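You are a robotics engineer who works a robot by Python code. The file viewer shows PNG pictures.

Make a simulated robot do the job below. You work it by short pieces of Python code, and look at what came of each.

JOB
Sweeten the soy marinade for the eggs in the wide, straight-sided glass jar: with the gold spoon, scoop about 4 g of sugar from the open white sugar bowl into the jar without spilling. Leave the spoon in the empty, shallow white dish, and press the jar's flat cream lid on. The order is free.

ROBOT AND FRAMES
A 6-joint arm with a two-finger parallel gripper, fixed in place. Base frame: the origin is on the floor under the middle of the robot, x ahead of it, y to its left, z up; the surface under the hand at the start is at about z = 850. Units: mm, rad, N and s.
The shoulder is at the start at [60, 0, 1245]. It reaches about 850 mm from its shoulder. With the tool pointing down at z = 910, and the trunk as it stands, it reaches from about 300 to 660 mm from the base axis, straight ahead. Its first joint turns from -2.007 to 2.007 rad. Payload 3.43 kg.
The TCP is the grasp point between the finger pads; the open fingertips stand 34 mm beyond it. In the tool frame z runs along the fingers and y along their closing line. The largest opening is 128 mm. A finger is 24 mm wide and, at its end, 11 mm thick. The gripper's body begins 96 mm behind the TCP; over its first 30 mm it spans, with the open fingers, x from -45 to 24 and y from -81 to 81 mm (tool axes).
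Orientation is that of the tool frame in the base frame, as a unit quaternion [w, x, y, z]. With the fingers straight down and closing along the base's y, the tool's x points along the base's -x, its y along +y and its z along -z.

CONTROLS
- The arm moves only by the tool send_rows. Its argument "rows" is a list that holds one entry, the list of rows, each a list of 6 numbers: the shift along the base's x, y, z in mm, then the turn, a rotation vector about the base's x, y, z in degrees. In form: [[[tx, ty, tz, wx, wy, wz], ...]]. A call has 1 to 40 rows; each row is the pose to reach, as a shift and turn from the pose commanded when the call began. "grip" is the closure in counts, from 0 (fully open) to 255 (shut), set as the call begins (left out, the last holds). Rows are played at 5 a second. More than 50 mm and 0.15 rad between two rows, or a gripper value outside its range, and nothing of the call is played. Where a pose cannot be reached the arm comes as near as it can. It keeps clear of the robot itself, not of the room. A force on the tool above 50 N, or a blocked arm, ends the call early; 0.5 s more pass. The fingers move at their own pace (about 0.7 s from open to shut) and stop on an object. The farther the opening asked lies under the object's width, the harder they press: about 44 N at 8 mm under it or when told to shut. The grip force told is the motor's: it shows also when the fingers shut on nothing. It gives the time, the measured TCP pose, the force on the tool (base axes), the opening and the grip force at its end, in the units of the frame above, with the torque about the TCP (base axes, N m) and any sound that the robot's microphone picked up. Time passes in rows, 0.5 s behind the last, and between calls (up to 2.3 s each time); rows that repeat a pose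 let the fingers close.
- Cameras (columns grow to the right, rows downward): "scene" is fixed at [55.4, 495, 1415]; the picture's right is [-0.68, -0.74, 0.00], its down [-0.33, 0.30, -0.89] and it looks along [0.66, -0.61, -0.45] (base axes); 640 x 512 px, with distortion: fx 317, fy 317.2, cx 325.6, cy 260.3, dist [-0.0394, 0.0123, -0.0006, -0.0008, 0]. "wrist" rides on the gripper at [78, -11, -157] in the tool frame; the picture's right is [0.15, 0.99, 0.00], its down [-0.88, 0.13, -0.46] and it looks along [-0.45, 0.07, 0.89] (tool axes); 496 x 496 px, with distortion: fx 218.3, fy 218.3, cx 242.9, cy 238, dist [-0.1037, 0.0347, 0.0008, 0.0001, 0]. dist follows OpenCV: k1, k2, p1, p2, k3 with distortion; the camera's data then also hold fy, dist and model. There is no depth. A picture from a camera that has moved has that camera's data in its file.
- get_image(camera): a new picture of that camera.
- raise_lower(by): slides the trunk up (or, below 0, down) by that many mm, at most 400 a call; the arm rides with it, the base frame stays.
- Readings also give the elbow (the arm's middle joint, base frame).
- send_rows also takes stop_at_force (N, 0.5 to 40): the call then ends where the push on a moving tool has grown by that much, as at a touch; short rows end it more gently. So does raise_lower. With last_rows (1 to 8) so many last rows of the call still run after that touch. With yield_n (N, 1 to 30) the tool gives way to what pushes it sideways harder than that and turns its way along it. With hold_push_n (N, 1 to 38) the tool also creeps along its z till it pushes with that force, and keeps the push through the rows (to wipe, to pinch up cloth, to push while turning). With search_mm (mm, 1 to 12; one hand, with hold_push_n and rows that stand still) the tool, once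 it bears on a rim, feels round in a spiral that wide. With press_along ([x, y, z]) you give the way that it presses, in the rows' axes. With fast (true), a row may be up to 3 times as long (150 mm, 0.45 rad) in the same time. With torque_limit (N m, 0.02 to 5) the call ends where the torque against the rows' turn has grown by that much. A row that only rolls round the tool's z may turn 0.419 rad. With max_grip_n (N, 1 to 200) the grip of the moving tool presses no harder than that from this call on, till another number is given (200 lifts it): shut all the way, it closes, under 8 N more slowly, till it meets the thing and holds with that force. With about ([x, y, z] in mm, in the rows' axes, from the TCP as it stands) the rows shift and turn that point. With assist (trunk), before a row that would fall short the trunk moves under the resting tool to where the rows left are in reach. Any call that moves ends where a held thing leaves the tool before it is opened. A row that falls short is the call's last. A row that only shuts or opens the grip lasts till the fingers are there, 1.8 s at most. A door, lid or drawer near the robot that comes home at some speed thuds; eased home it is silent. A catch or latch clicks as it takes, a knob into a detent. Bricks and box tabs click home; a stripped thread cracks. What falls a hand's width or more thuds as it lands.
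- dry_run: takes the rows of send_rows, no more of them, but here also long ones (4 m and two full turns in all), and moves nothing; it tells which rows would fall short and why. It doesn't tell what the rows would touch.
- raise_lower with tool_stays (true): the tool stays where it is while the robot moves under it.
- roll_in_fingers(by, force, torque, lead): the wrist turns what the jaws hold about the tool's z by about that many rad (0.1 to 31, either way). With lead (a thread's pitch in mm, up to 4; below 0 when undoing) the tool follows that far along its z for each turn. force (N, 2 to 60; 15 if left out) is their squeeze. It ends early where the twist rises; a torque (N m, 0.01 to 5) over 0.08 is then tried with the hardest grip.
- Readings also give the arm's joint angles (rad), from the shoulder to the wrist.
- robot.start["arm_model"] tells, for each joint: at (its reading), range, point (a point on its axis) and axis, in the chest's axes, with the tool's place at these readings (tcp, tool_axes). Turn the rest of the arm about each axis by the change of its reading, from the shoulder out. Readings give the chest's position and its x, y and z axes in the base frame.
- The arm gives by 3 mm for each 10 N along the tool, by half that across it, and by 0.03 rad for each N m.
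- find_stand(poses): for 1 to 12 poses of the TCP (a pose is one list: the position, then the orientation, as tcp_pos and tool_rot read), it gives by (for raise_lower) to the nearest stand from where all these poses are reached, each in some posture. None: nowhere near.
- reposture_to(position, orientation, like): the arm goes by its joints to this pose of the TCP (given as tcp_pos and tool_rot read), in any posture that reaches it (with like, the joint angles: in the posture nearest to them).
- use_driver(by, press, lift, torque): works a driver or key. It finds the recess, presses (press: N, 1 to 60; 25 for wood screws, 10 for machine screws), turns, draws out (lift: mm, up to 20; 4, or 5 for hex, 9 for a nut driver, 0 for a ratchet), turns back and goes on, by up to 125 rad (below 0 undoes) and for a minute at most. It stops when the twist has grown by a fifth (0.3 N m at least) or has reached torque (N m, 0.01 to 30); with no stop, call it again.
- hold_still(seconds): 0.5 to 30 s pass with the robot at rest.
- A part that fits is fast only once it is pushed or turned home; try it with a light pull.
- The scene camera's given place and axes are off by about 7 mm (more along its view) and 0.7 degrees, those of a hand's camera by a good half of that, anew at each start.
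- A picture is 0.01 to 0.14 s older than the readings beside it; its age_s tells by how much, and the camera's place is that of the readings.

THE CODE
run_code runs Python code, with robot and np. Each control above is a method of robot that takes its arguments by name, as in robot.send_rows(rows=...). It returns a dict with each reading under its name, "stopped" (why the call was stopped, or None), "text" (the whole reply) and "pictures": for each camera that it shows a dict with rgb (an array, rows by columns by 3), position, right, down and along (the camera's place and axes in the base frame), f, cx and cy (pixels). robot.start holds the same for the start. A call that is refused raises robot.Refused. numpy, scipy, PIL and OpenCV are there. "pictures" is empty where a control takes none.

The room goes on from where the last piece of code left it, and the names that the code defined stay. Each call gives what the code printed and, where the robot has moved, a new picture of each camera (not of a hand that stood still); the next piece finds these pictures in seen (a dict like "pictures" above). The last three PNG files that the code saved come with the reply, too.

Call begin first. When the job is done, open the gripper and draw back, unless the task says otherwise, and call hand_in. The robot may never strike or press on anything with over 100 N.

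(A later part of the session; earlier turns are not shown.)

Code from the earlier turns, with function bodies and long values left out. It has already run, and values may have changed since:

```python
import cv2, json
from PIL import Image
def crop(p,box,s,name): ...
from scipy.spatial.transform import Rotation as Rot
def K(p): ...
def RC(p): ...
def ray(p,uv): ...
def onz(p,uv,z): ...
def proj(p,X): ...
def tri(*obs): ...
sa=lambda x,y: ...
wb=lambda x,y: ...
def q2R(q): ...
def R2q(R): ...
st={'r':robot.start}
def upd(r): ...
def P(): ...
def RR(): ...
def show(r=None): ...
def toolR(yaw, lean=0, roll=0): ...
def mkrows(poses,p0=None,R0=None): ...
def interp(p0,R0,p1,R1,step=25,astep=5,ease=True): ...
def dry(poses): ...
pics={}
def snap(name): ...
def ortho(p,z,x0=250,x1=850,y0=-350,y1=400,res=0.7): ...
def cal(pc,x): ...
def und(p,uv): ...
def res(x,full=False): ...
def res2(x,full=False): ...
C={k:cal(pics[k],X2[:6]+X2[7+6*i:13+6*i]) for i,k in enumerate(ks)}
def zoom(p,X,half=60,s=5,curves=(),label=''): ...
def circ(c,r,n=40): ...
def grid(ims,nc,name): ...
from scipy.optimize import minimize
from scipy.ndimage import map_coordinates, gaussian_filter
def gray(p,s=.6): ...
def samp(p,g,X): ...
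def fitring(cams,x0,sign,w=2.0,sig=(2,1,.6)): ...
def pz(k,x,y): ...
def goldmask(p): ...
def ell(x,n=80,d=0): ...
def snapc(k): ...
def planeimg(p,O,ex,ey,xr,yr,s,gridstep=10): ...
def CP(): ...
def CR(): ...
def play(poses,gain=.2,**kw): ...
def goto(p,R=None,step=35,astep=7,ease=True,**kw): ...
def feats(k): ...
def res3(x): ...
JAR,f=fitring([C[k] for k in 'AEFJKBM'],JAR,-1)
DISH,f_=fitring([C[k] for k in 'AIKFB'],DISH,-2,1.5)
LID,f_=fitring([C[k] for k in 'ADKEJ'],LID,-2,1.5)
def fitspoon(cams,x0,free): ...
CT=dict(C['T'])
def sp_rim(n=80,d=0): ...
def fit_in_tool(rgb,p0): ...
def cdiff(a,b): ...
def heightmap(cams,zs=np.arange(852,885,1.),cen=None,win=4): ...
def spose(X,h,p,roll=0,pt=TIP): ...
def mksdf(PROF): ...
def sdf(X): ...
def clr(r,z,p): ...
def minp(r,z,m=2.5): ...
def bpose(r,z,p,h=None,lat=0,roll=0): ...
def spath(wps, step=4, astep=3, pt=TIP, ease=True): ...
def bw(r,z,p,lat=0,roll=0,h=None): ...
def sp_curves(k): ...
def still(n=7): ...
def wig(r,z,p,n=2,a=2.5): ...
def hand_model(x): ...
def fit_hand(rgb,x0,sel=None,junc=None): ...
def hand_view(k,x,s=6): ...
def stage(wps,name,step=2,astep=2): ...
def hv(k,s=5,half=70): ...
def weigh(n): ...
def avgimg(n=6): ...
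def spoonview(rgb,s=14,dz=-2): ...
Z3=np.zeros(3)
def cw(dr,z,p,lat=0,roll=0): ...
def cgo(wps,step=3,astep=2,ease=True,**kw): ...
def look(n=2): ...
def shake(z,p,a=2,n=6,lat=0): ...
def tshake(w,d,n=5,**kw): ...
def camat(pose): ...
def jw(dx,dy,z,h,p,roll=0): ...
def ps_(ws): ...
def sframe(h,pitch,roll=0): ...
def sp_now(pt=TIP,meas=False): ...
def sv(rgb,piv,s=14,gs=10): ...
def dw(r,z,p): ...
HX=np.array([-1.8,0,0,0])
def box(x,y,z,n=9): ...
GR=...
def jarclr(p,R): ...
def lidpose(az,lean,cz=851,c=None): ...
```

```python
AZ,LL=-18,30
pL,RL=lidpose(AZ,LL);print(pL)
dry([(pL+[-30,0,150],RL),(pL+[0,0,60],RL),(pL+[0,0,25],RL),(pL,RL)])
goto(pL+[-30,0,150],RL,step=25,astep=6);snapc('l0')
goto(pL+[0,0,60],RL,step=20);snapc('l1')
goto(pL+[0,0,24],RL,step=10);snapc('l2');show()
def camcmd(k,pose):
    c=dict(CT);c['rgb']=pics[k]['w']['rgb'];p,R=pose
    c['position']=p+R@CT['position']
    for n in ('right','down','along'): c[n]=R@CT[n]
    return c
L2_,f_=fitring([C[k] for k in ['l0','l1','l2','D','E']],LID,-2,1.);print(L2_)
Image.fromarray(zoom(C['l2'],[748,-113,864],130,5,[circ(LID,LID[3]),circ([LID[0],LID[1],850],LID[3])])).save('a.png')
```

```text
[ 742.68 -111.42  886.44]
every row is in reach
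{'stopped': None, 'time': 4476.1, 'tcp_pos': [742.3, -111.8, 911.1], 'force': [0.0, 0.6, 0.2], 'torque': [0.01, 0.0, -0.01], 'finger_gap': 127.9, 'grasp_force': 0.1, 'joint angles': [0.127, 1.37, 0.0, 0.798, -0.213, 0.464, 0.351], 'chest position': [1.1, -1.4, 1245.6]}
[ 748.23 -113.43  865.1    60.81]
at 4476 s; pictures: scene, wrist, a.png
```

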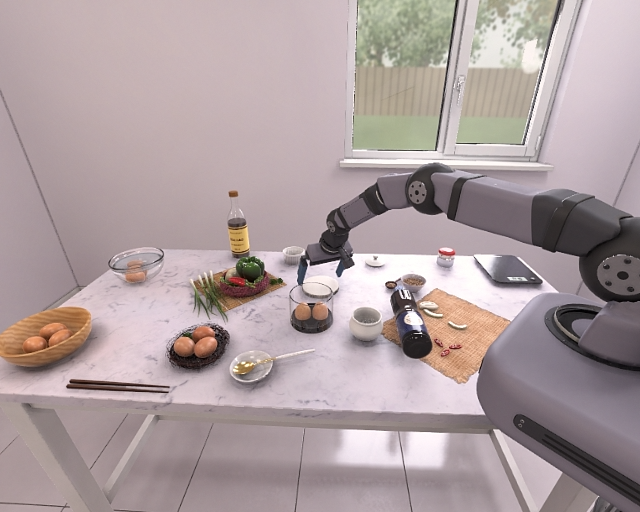

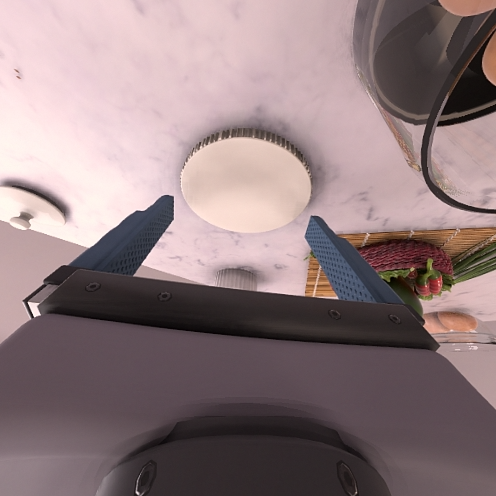

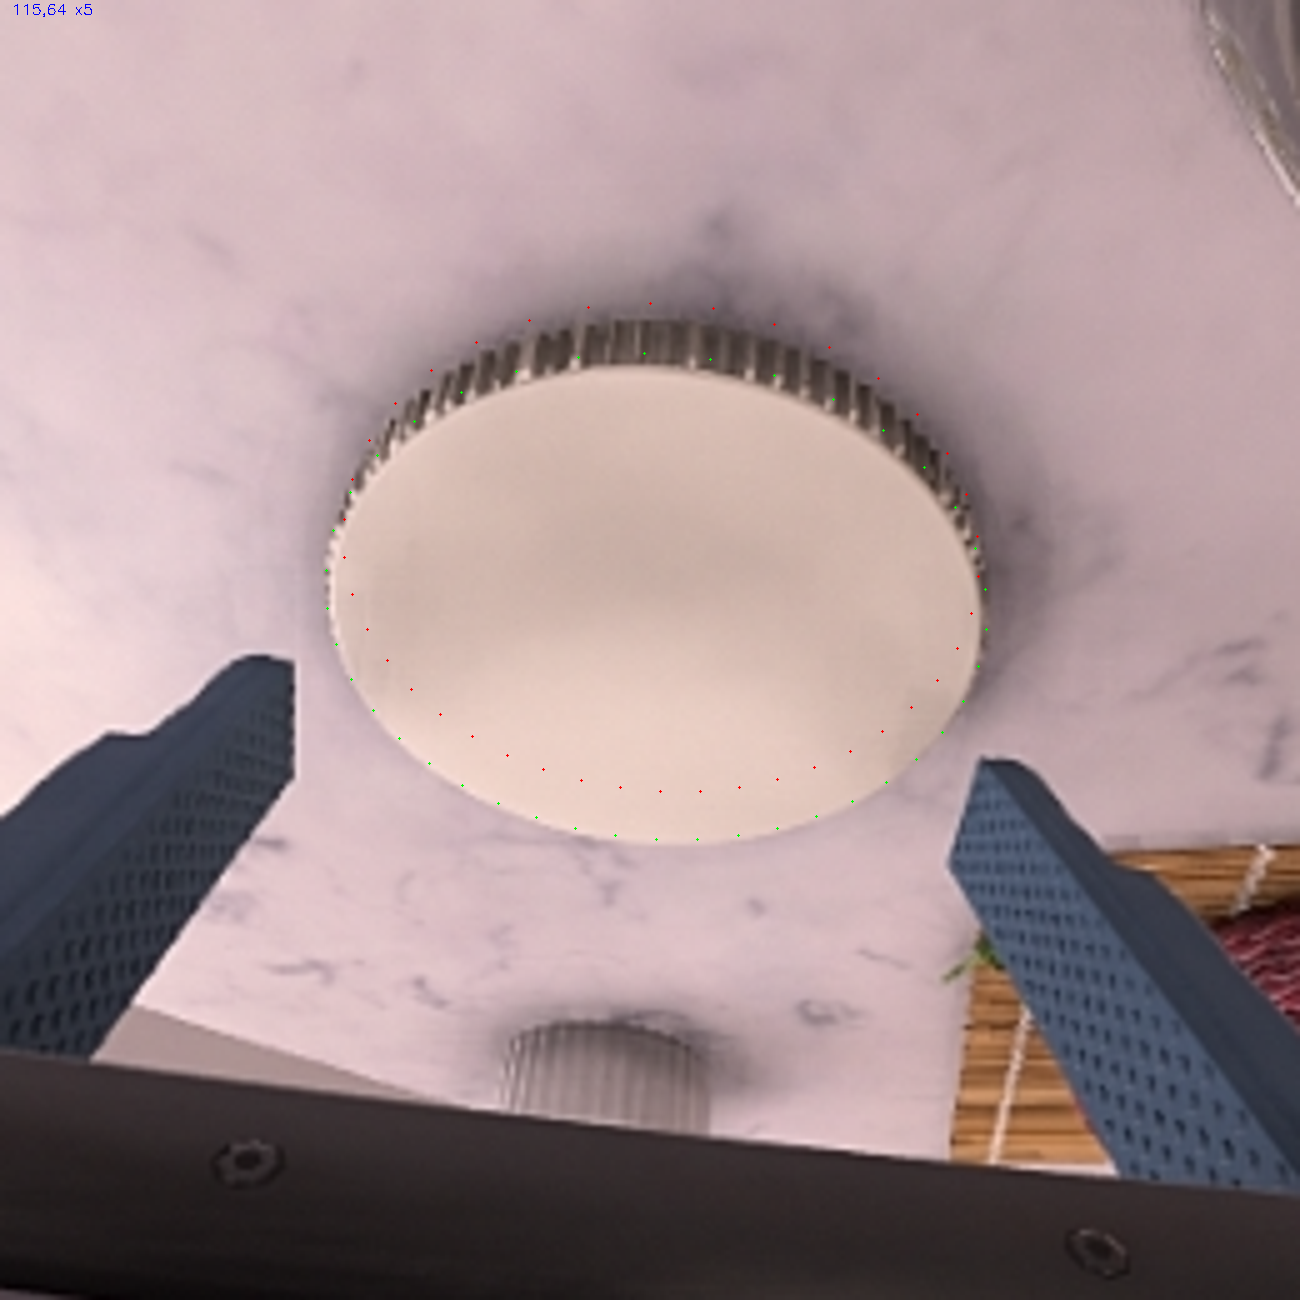

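```python
print(proj(CT,[[12,-64,34],[12,64,34],[-12,-64,34],[-12,64,34]]))
obs=np.array([(294,661),(982,758),(294,777),(948,863)])/5-.4+[115,64];print(obs)
for o in obs:
    a,dv=ray(CT,o);print(a+dv*(34-a[2])/dv[2])
def lidfit(k,pose,x0,r=60.8):
    c=camcmd(k,pose);rgb=c['rgb'].astype(float);g=gaussian_filter((rgb[...,1]-rgb[...,2])/(rgb.mean(2)+10)*400,.6)
    def f(x):
        a,ok=samp(c,g,circ(x,r-.8,120));b,ok2=samp(c,g,circ(x,r+.8,120));gg=gray(c);a2,_=samp(c,gg,circ(x,r-.8,120));b2,_=samp(c,gg,circ(x,r+.8,120))
        return -np.sum(np.tanh(((a-b)+.5*(a2-b2))/25)*ok*ok2)
    x=np.array(x0[:3],float);return minimize(f,x,method='Nelder-Mead',options={'initial_simplex':np.vstack([x,x+np.eye(3)*1.5])}).x
X=lidfit('l2',(CP(),CR()),L2_);print(X,'lateral',(X-CP())@CR()[:,1],CP(),P())
print(lidfit('l1',(pL+[0,0,60],RL),L2_))
```

```text
[[174.06 195.07]
 [310.06 213.78]
 [173.82 219.22]
 [303.44 236.11]]
[[173.4 195.8]
 [311.  215.2]
 [173.4 219. ]
 [304.2 236.2]]
[ 11.23 -64.6   34.  ]
[10.74 65.31 34.  ]
[-11.83 -64.41  34.  ]
[-11.99  64.8   34.  ]
[ 748.12 -113.07  864.87] lateral 0.264898025482437 [ 742.6  -111.52  910.54] [ 742.3 -111.8  911.1]
[ 747.59 -112.46  865.72]
at 4476 s; pictures: none, as the robot has not moved
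```

```python
for dz in (16,12,8,4,1.5,.5):
    goto(pL+[0,0,dz],RL,step=2,ease=False,gain=.1,stop_at_force=5);f=still(7);print(dz,P()-pL,f)
    if f[2]>1.2 or st['r']['stopped']: break
snapc('l3');print(lidfit('l3',(CP(),CR()),X))
Image.fromarray(zoom(C['l3'],[748,-113,864],110,6,[])).save('a.png')
```

```text
16 [ 0.22 -1.58 13.96] [-0.04, -0.22, 0.08]
12 [-0.38 -0.38 13.56] [-0.13, -0.05, -0.01]
8 [0.42 0.12 8.16] [0.07, -0.01, -0.23]
4 [ 0.82 -0.38  5.56] [0.12, 0.31, 0.18]
1.5 [ 0.62 -0.08  1.16] [-0.16, 0.35, -0.02]
0.5 [-0.18 -1.28  1.26] [0.01, 0.07, -0.01]
[ 748.19 -113.07  864.62]
at 4491 s; pictures: scene, wrist, a.png
```

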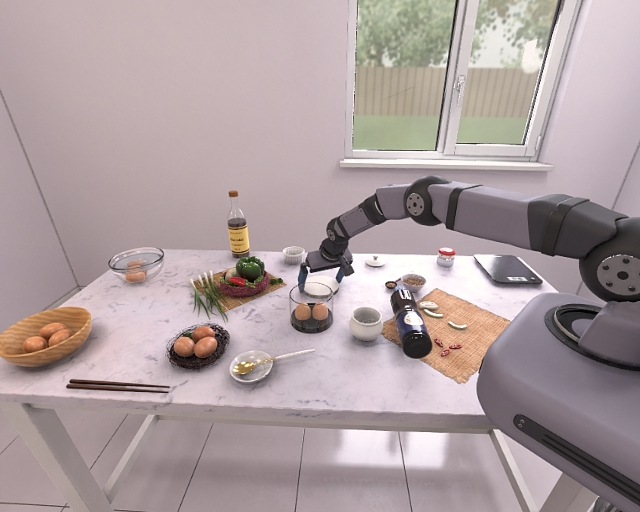

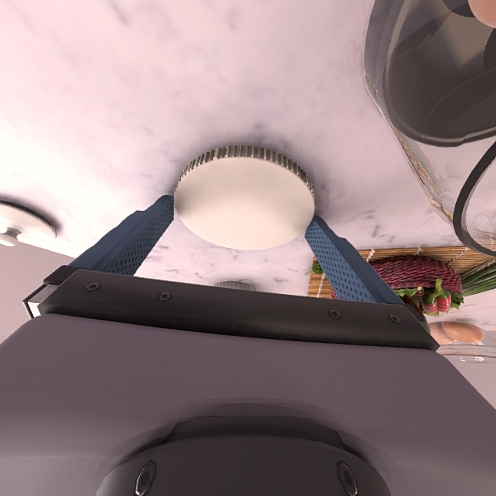

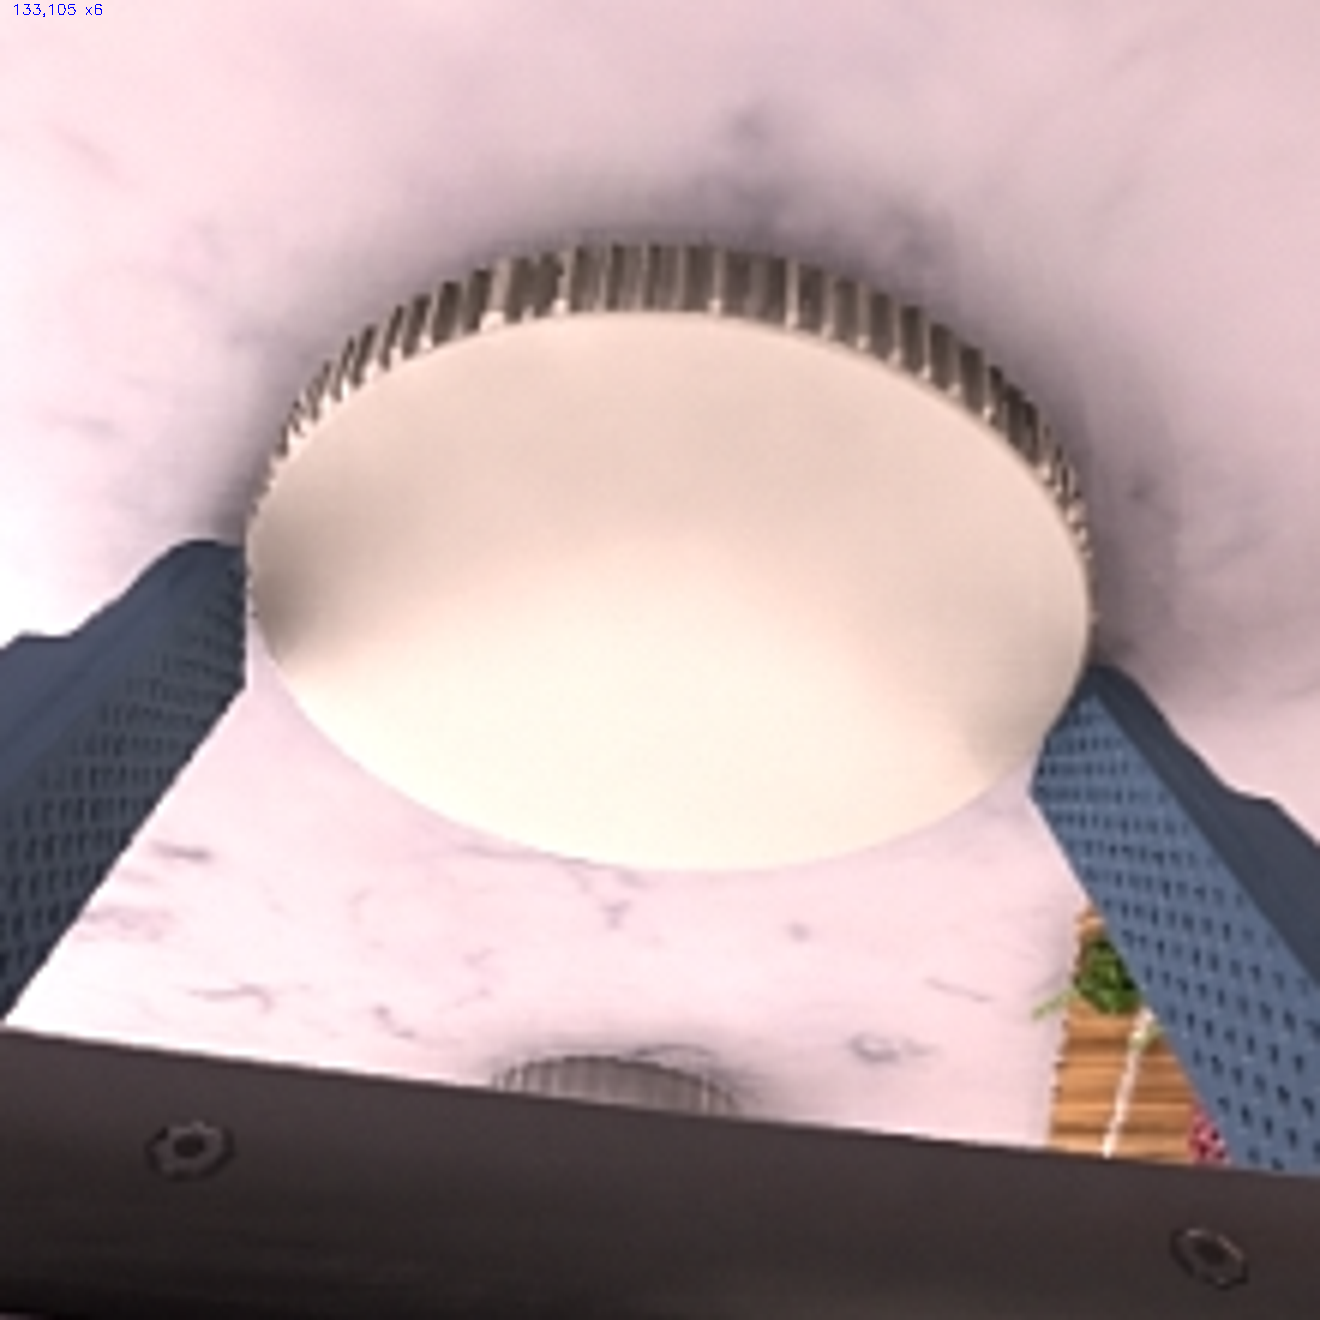

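```python
aL=np.array([np.cos(np.radians(AZ)),np.sin(np.radians(AZ)),0])
pG=pL-4.5*aL+[0,0,0.2]
goto(pG,RL,step=2,ease=False,gain=.1);print(still(7));snapc('l4');Xl=lidfit('l4',(CP(),CR()),X);print(Xl)
r=play([(CP(),CR())]*9,gain=0,grip=255,max_grip_n=20);show();print(r['mean force']);snapc('l5');poseG=(CP(),CR())
Xl=lidfit('l5',poseG,Xl);print(Xl);LT=poseG[1].T@(Xl-poseG[0]);print(LT)
goto(CP()+[0,0,8],step=3,gain=.1);print(still(15));snapc('l6');show()
Xl2=lidfit('l6',(CP(),CR()),Xl+[0,0,8]);print(CR().T@(Xl2-CP()))
Image.fromarray(np.vstack([cv2.resize(pics[k]['w']['rgb'][135:265,140:350],None,fx=5,fy=5,interpolation=cv2.INTER_CUBIC) for k in ['l5','l6']])).save('a.png')
```

```text
[0.0, -0.14, 0.15]
[ 747.44 -113.14  864.49]
{'stopped': None, 'time': 4496.0, 'tcp_pos': [739.1, -109.3, 887.3], 'force': [0.9, -0.1, 0.7], 'torque': [0.0, -0.02, -0.05], 'finger_gap': 122.9, 'grasp_force': 20.8, 'joint angles': [0.122, 1.417, 0.0, 0.789, -0.243, 0.431, 0.391], 'chest position': [1.1, -1.4, 1245.6]}
[0.06, -0.05, 0.07]
[ 747.44 -113.14  864.49]
[ 2.8  -0.17 23.84]
[-0.18, -0.05, -0.13]
{'stopped': None, 'time': 4501.3, 'tcp_pos': [739.2, -110.1, 895.1], 'force': [0.2, -0.8, 0.1], 'torque': [-0.01, 0.0, 0.0], 'finger_gap': 122.9, 'grasp_force': 21.1, 'joint angles': [0.124, 1.396, 0.0, 0.806, -0.241, 0.435, 0.387], 'chest position': [1.1, -1.4, 1245.6]}
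[ 2.79 -0.24 24.02]
at 4501 s; pictures: scene, wrist, a.png
```

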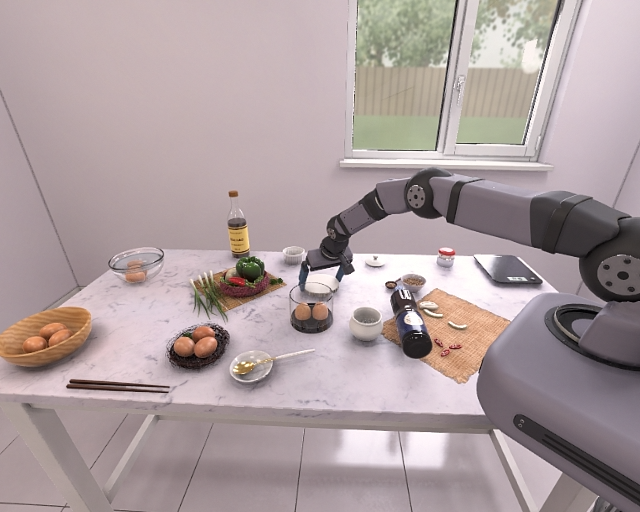

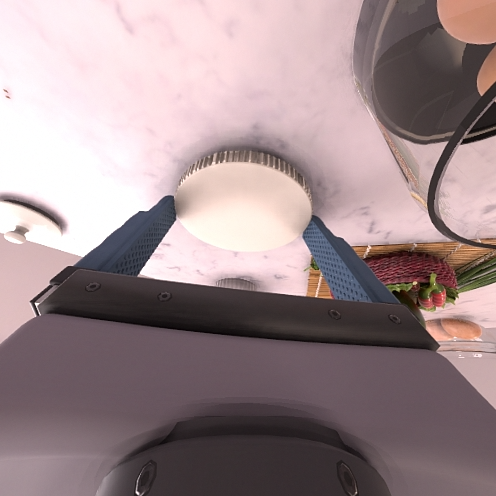

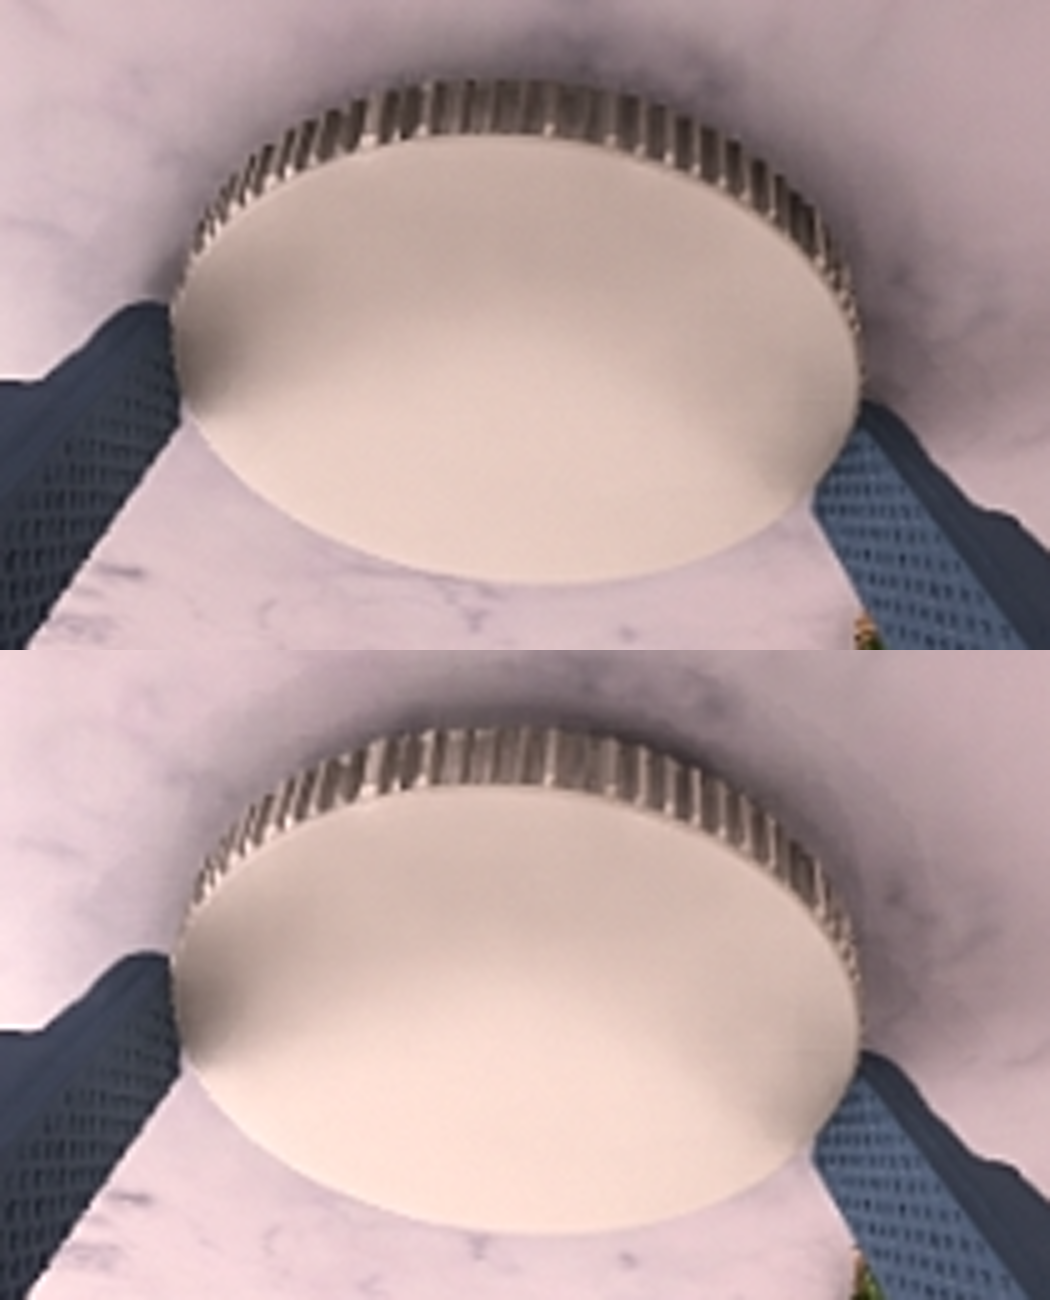

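```python
LT=np.array([2.8,-.2,23.9])
def lp(x,y,ztop,R=RL): return np.array([x,y,ztop])-R@LT,R
dry([lp(745,-113,1010),lp(690,0,1020),lp(631,24,1020),lp(631,24,985),lp(631,24,950)])
goto(*lp(746,-114,900),step=10,gain=.1);goto(*lp(742,-114,1010),step=15,gain=.1)
poses={}
for k,w in [('p0',(700,5,1015)),('p1',(660,15,1030)),('p2',(631,24,1020)),('p3',(631,24,985))]:
    goto(*lp(*w),step=12,gain=.15);snapc(k);poses[k]=(CP(),CR());print(k,P()-CP(),st['r']['joint angles'],CR().T@(lidfit(k,poses[k],w)-CP()))
cams={k:camcmd(k,poses[k]) for k in poses}
def jarfit(cs,x0,free=(0,1),excl=None):
    x=np.array(x0,float);free=list(free)
    for sg in (1.2,.6):
        G=[gray(p,sg) for p in cs]
        def f(y):
            x[free]=y;t=0
            for p,g in zip(cs,G):
                a,ok=samp(p,g,circ(x,x[3],160));b,_=samp(p,g,circ(x,x[3]-2,160));c,_=samp(p,g,circ(x,x[3]+2,160))
                t+=np.sum(np.tanh(-(a-(b+c)/2)/30)*ok)
            return -t
        y=x[free].copy();y=minimize(f,y,method='Nelder-Mead',options={'initial_simplex':np.vstack([y,y+np.eye(len(y))])}).x;x[free]=y
    return x
for k in cams: print(k,jarfit([cams[k]],JAR),jarfit([cams[k]],JAR,(0,1,2)))
JAR2=jarfit(list(cams.values()),JAR,(0,1,2,3));print(JAR2,JAR)
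grid([zoom(cams[k],[631,24,950],95,4,[circ(JAR2,JAR2[3])],k) for k in cams],2,'a.png')
```

```text
every row is in reach
p0 [-0.06  0.81 -0.68] [-0.094, 0.88, 0.0, 1.335, -0.454, 0.483, 0.771] [ 2.43 -0.69 25.82]
p1 [-0.04  0.74 -1.97] [-0.119, 0.735, 0.0, 1.553, -0.527, 0.429, 0.874] [ 2.28 -0.66 25.77]
p2 [-0.85 -0.38  0.65] [-0.147, 0.677, 0.0, 1.698, -0.665, 0.368, 1.044] [ 2.49 -0.56 25.33]
p3 [0.39 0.48 0.03] [-0.147, 0.756, 0.0, 1.705, -0.846, 0.298, 1.23] [ 2.47 -0.26 24.31]
p0 [630.78  24.   944.25  57.03] [630.59  23.97 944.88  57.03]
p1 [631.16  24.38 944.25  57.03] [630.86  24.38 945.15  57.03]
p2 [631.16  24.24 944.25  57.03] [630.05  24.41 946.79  57.03]
p3 [631.52  23.56 944.25  57.03] [632.18  23.51 943.02  57.03]
[630.29  24.23 945.67  56.73] [630.75  24.11 944.25  57.03]
at 4515 s; pictures: scene, wrist, a.png
```

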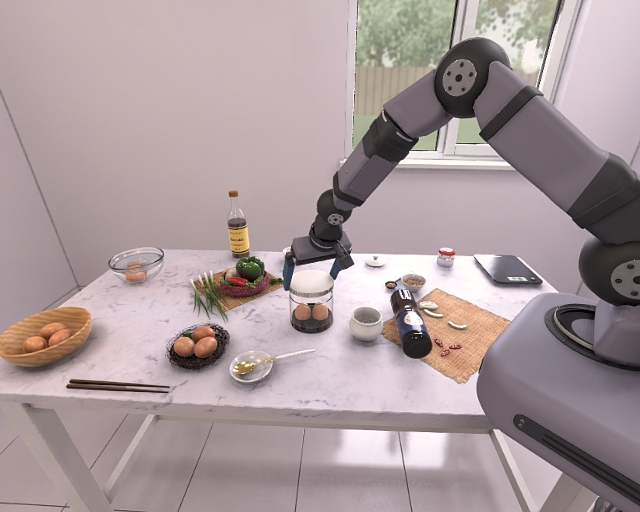

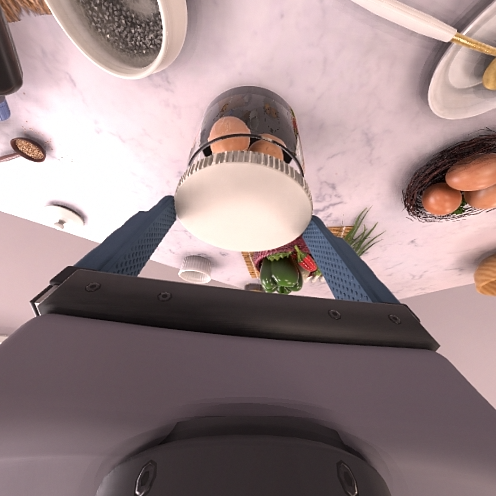

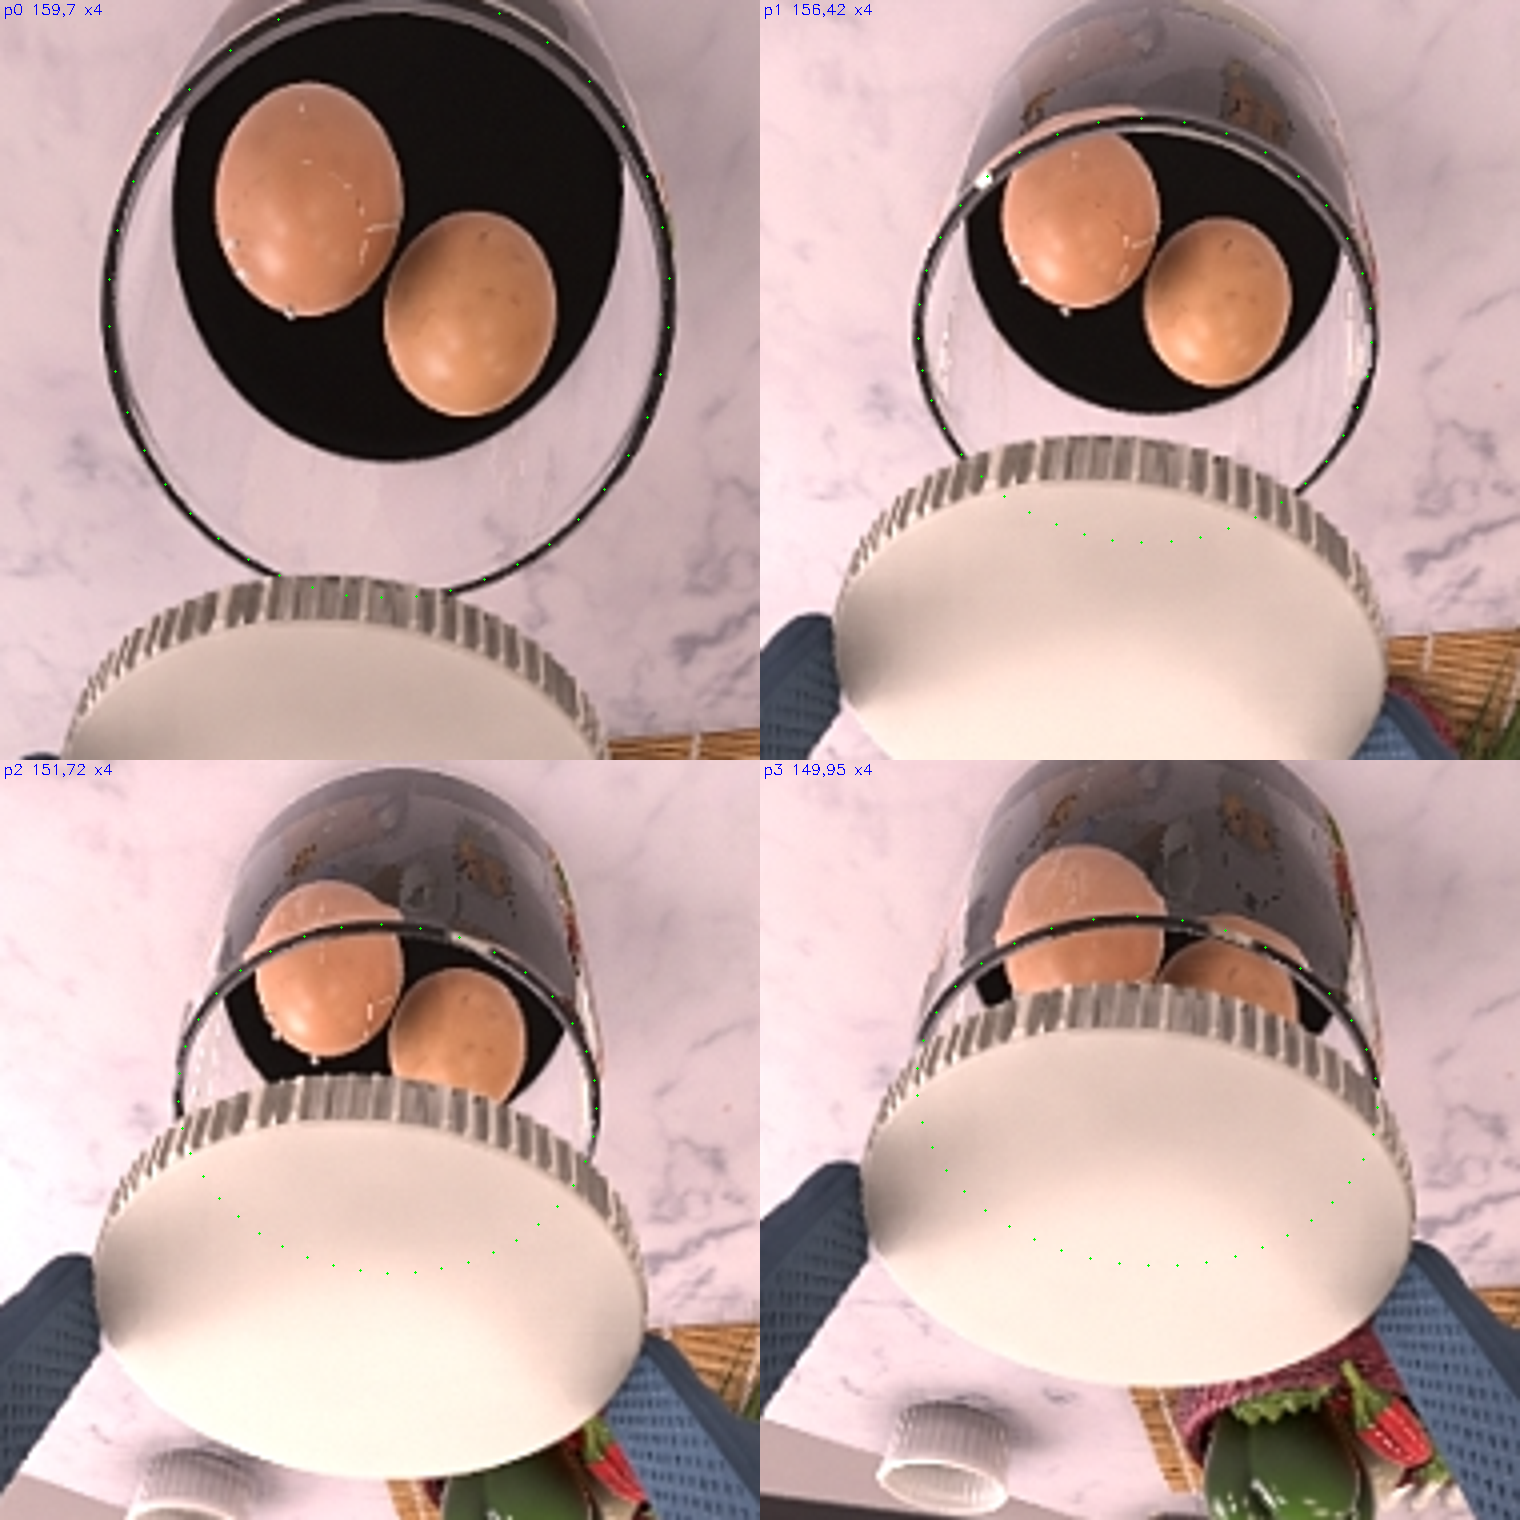

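```python
JC=np.array([630.7,24.1])
goto(*lp(*JC,966),step=5,gain=.15);print(still(10),P()-CP())
for z in (963,961,959.5,958,956.5,955,953.5,952,950.5,949,947.5,946):
    goto(*lp(*JC,z),step=1.5,ease=False,gain=.1);f=still(7);print(z,P()+RR()@LT,f,st['r']['torque'],[l for l in st['r']['text'].split('\n') if 'sound' in l or 'click' in l])
    if f[2]>3.5: break
snapc('q0')
grid([zoom(C['q0'],[631,24,950],85,5),zoom(pics['q0']['s'],[631,24,935],42,10)[:850,:850] if False else cv2.resize(pics['q0']['s']['rgb'][255:340,270:355],None,fx=10,fy=10,interpolation=cv2.INTER_CUBIC)],2,'a.png')
```

```text
[-0.01, -0.12, -0.25] [0.99 0.99 0.51]
963 [630.88  23.58 963.22] [0.08, -0.01, -0.08] [-0.02, -0.02, 0.0] []
961 [630.88  24.08 960.82] [-0.15, 0.01, -0.05] [0.02, -0.01, -0.02] []
959.5 [631.02  24.09 959.01] [0.68, 0.04, 1.36] [-0.09, 0.03, -0.02] []
958 [631.03  24.03 957.3 ] [-1.6, -0.41, -0.56] [0.0, 0.05, 0.0] []
956.5 [630.83  23.33 955.  ] [0.06, -0.16, 1.0] [0.02, 0.07, 0.01] []
955 [630.22  23.19 955.41] [-0.33, 0.02, -0.02] [0.05, 0.0, 0.02] []
953.5 [630.25  23.33 955.23] [-1.34, -1.13, 3.7] [-0.02, 0.04, 0.02] []
at 4536 s; pictures: scene, wrist, a.png
```

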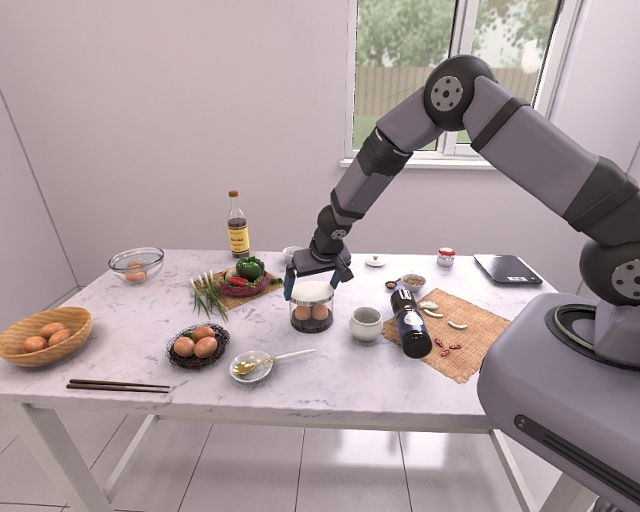

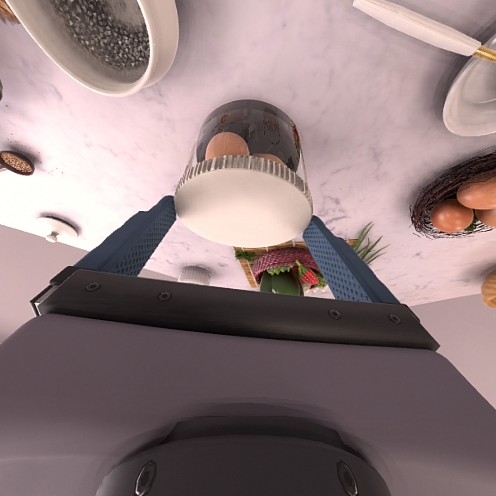

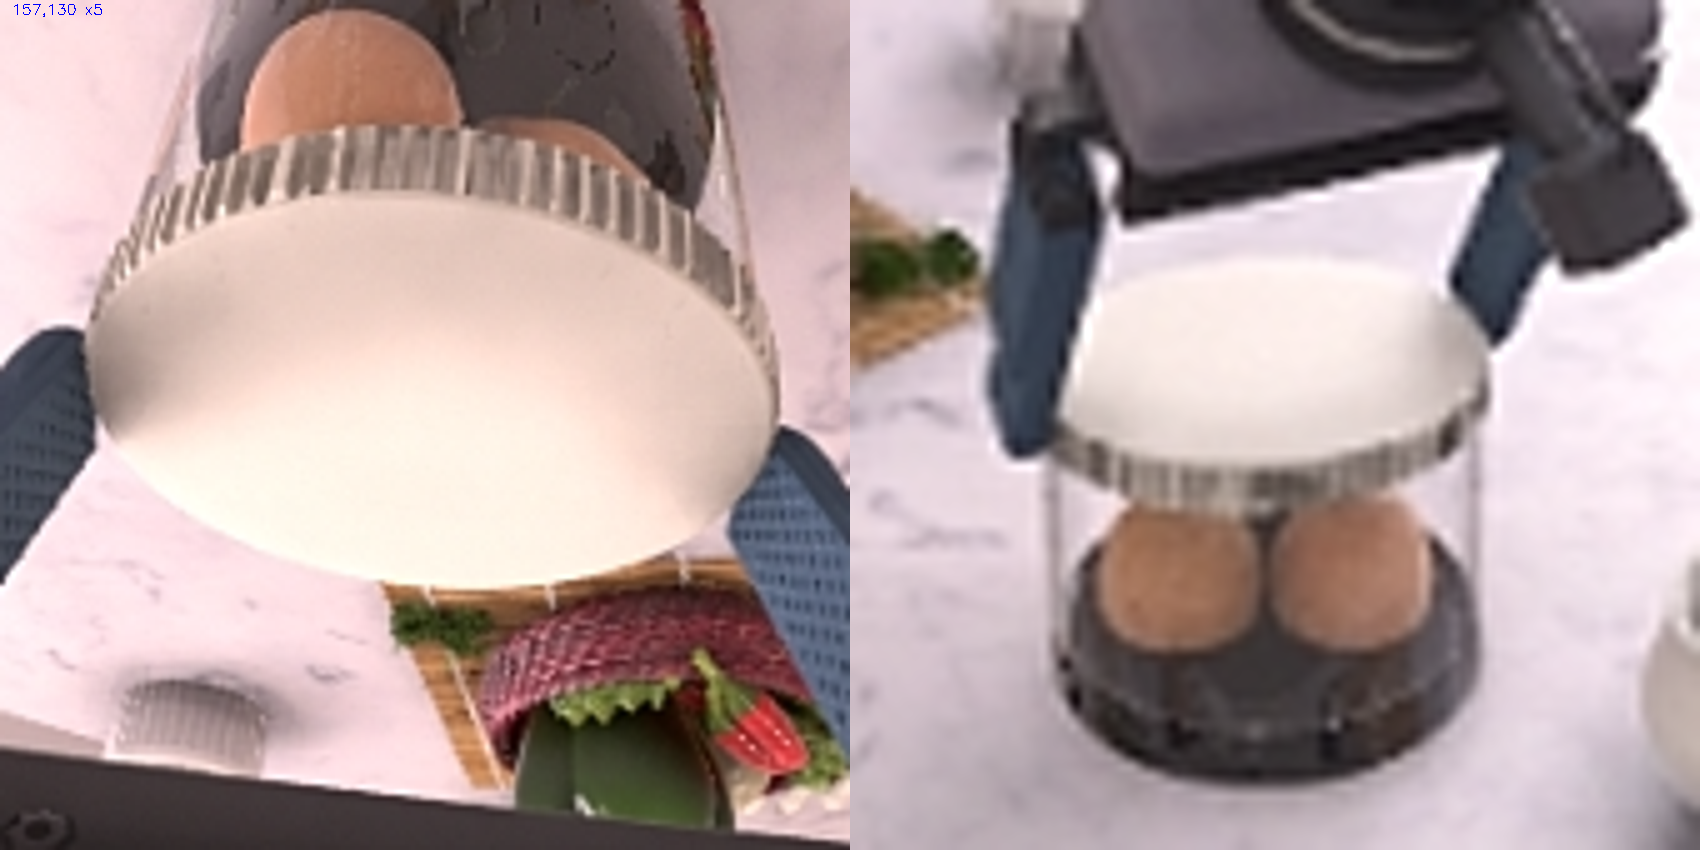

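```python
def tcirc(x,r,n=120):
    t=np.linspace(0,2*np.pi,n,endpoint=False);R=Rot.from_rotvec(np.radians(x[3])*np.cross([0,0,1],aL)+np.radians(x[4])*aL).as_matrix()
    return x[:3]+np.c_[r*np.cos(t),r*np.sin(t),0*t]@R.T
def lidfit5(c,x0,r=60.8):
    rgb=c['rgb'].astype(float);g=gaussian_filter((rgb[...,1]-rgb[...,2])/(rgb.mean(2)+10)*400,.6);gg=gray(c)
    def f(y):
        x=np.r_[y,0]
        a,ok=samp(c,g,tcirc(x,r-.8));b,ok2=samp(c,g,tcirc(x,r+.8));a2,_=samp(c,gg,tcirc(x,r-.8));b2,_=samp(c,gg,tcirc(x,r+.8))
        return -np.sum(np.tanh(((a-b)+.5*(a2-b2))/25)*ok*ok2)
    best=None
    for t in (0,3,6):
        y=np.r_[x0[:3],t];r_=minimize(f,y,method='Nelder-Mead',options={'initial_simplex':np.vstack([y,y+np.eye(4)*1.5])})
        if best is None or r_.fun<best.fun: best=r_
    return best.x
print(lidfit5(cams['p3'],[631,24,985]),lidfit5(camcmd('q0',(CP(),CR())),[631,24,955]))
for dx,dy,z in [(-.8,-.4,954.2),(-1.6,-.6,954.2),(-2.2,-.6,954.2)]:
    goto(*lp(JC[0]+dx,JC[1]+dy,z),step=1.5,ease=False,gain=0);f=still(9);snap('q1');print(dx,dy,z,P()+RR()@LT,f,lidfit5(camcmd('q1',(CP(),CR())),[630,24,955]))
    if f[0]>.8: break
grid([zoom(pics['q1']['w'],[631,24,950],85,5),cv2.resize(pics['q1']['s']['rgb'][255:340,270:355],None,fx=10,fy=10,interpolation=cv2.INTER_CUBIC)],2,'a.png')
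```

```text
[631.68  23.82 984.66  -0.16] [631.05  23.61 953.83   5.73]
-0.8 -0.4 954.2 [630.16  23.38 955.23] [0.02, -0.22, 2.17] [630.45  23.23 954.03   5.68]
-1.6 -0.6 954.2 [629.36  24.38 953.53] [1.19, 0.01, 0.1] [629.38  23.13 954.36   4.94]
at 4541 s; pictures: scene, wrist, a.png
```

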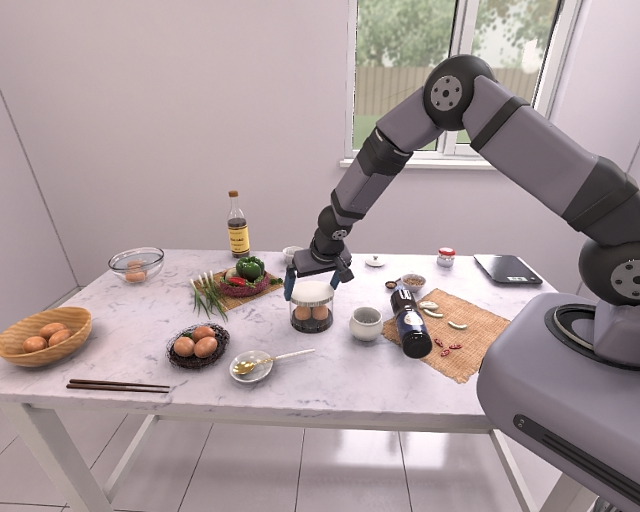

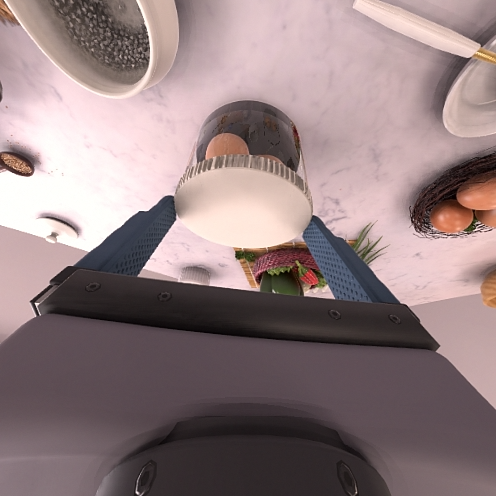

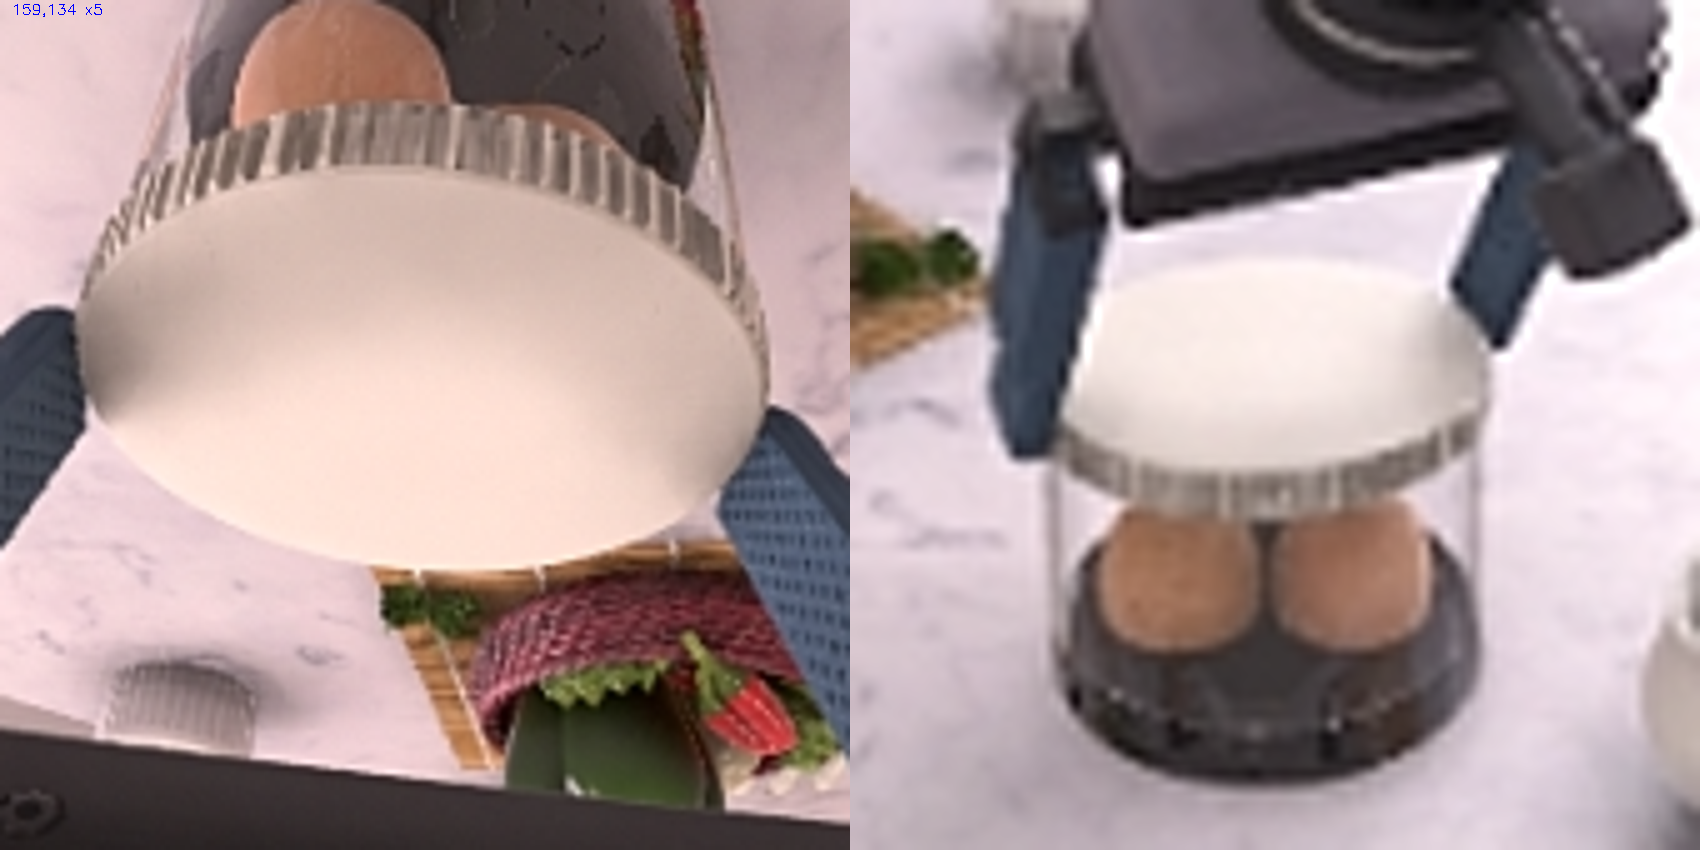

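```python
def snd(): return [l for l in st['r']['text'].split('\n') if any(w in l.lower() for w in ('sound','click','heard','micro'))]
dx,dy=-1.4,-.6
for z in (953.2,952.2,951.2,950.2,949.2,948.2,947.2,946.2):
    goto(*lp(JC[0]+dx,JC[1]+dy,z),step=1.5,ease=False,gain=0);s1=snd();f=still(8);snap('q1')
    print(round(dx,1),round(dy,1),z,P()+RR()@LT,f,lidfit5(camcmd('q1',(CP(),CR())),[630,24,z]),s1,snd())
    dx+=np.clip(f[0]*.2,-.4,.4);dy+=np.clip(f[1]*.2,-.4,.4)
    if f[2]>5: break
show()
grid([zoom(pics['q1']['w'],[631,24,950],85,5),cv2.resize(pics['q1']['s']['rgb'][255:340,270:355],None,fx=10,fy=10,interpolation=cv2.INTER_CUBIC)],2,'a.png')
```

```text
-1.4 -0.6 953.2 [629.5   23.35 953.52] [-0.07, -0.17, 1.22] [630.23  22.65 952.64   3.69] [] []
-1.4 -0.6 952.2 [629.4   23.45 953.22] [-0.67, 0.11, 1.45] [630.39  22.64 951.26   3.19] [] []
-1.5 -0.6 951.2 [629.6   23.85 950.92] [-0.55, 0.25, 1.31] [629.92  22.83 950.67   2.06] [] []
-1.7 -0.6 950.2 [629.6   24.45 949.62] [-0.8, 0.12, 1.63] [630.04  22.86 949.49   0.71] [] []
-1.8 -0.5 949.2 [629.6   24.45 949.42] [-0.52, 0.21, 1.6] [629.33  23.21 948.81   0.7 ] [] []
-1.9 -0.5 948.2 [629.75  23.19 947.83] [-0.77, -0.15, 2.67] [629.33  23.27 947.85   0.2 ] [] []
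-2.1 -0.5 947.2 [629.65  23.19 947.83] [0.52, 1.01, 3.66] [629.24  23.18 946.71   0.09] [] []
-2.0 -0.3 946.2 [629.55  23.19 947.83] [0.56, 0.57, 5.29] [629.19  23.46 945.85   0.33] [] []
{'stopped': None, 'time': 4557.8, 'tcp_pos': [620.5, 26.4, 969.9], 'force': [1.2, 0.4, 6.0], 'torque': [0.02, -0.05, -0.01], 'finger_gap': 122.9, 'grasp_force': 21.5, 'joint angles': [-0.15, 0.841, 0.0, 1.696, -1.077, 0.26, 1.468], 'chest position': [-0.1, -0.6, 1244.4]}
at 4558 s; pictures: scene, wrist, a.png
```

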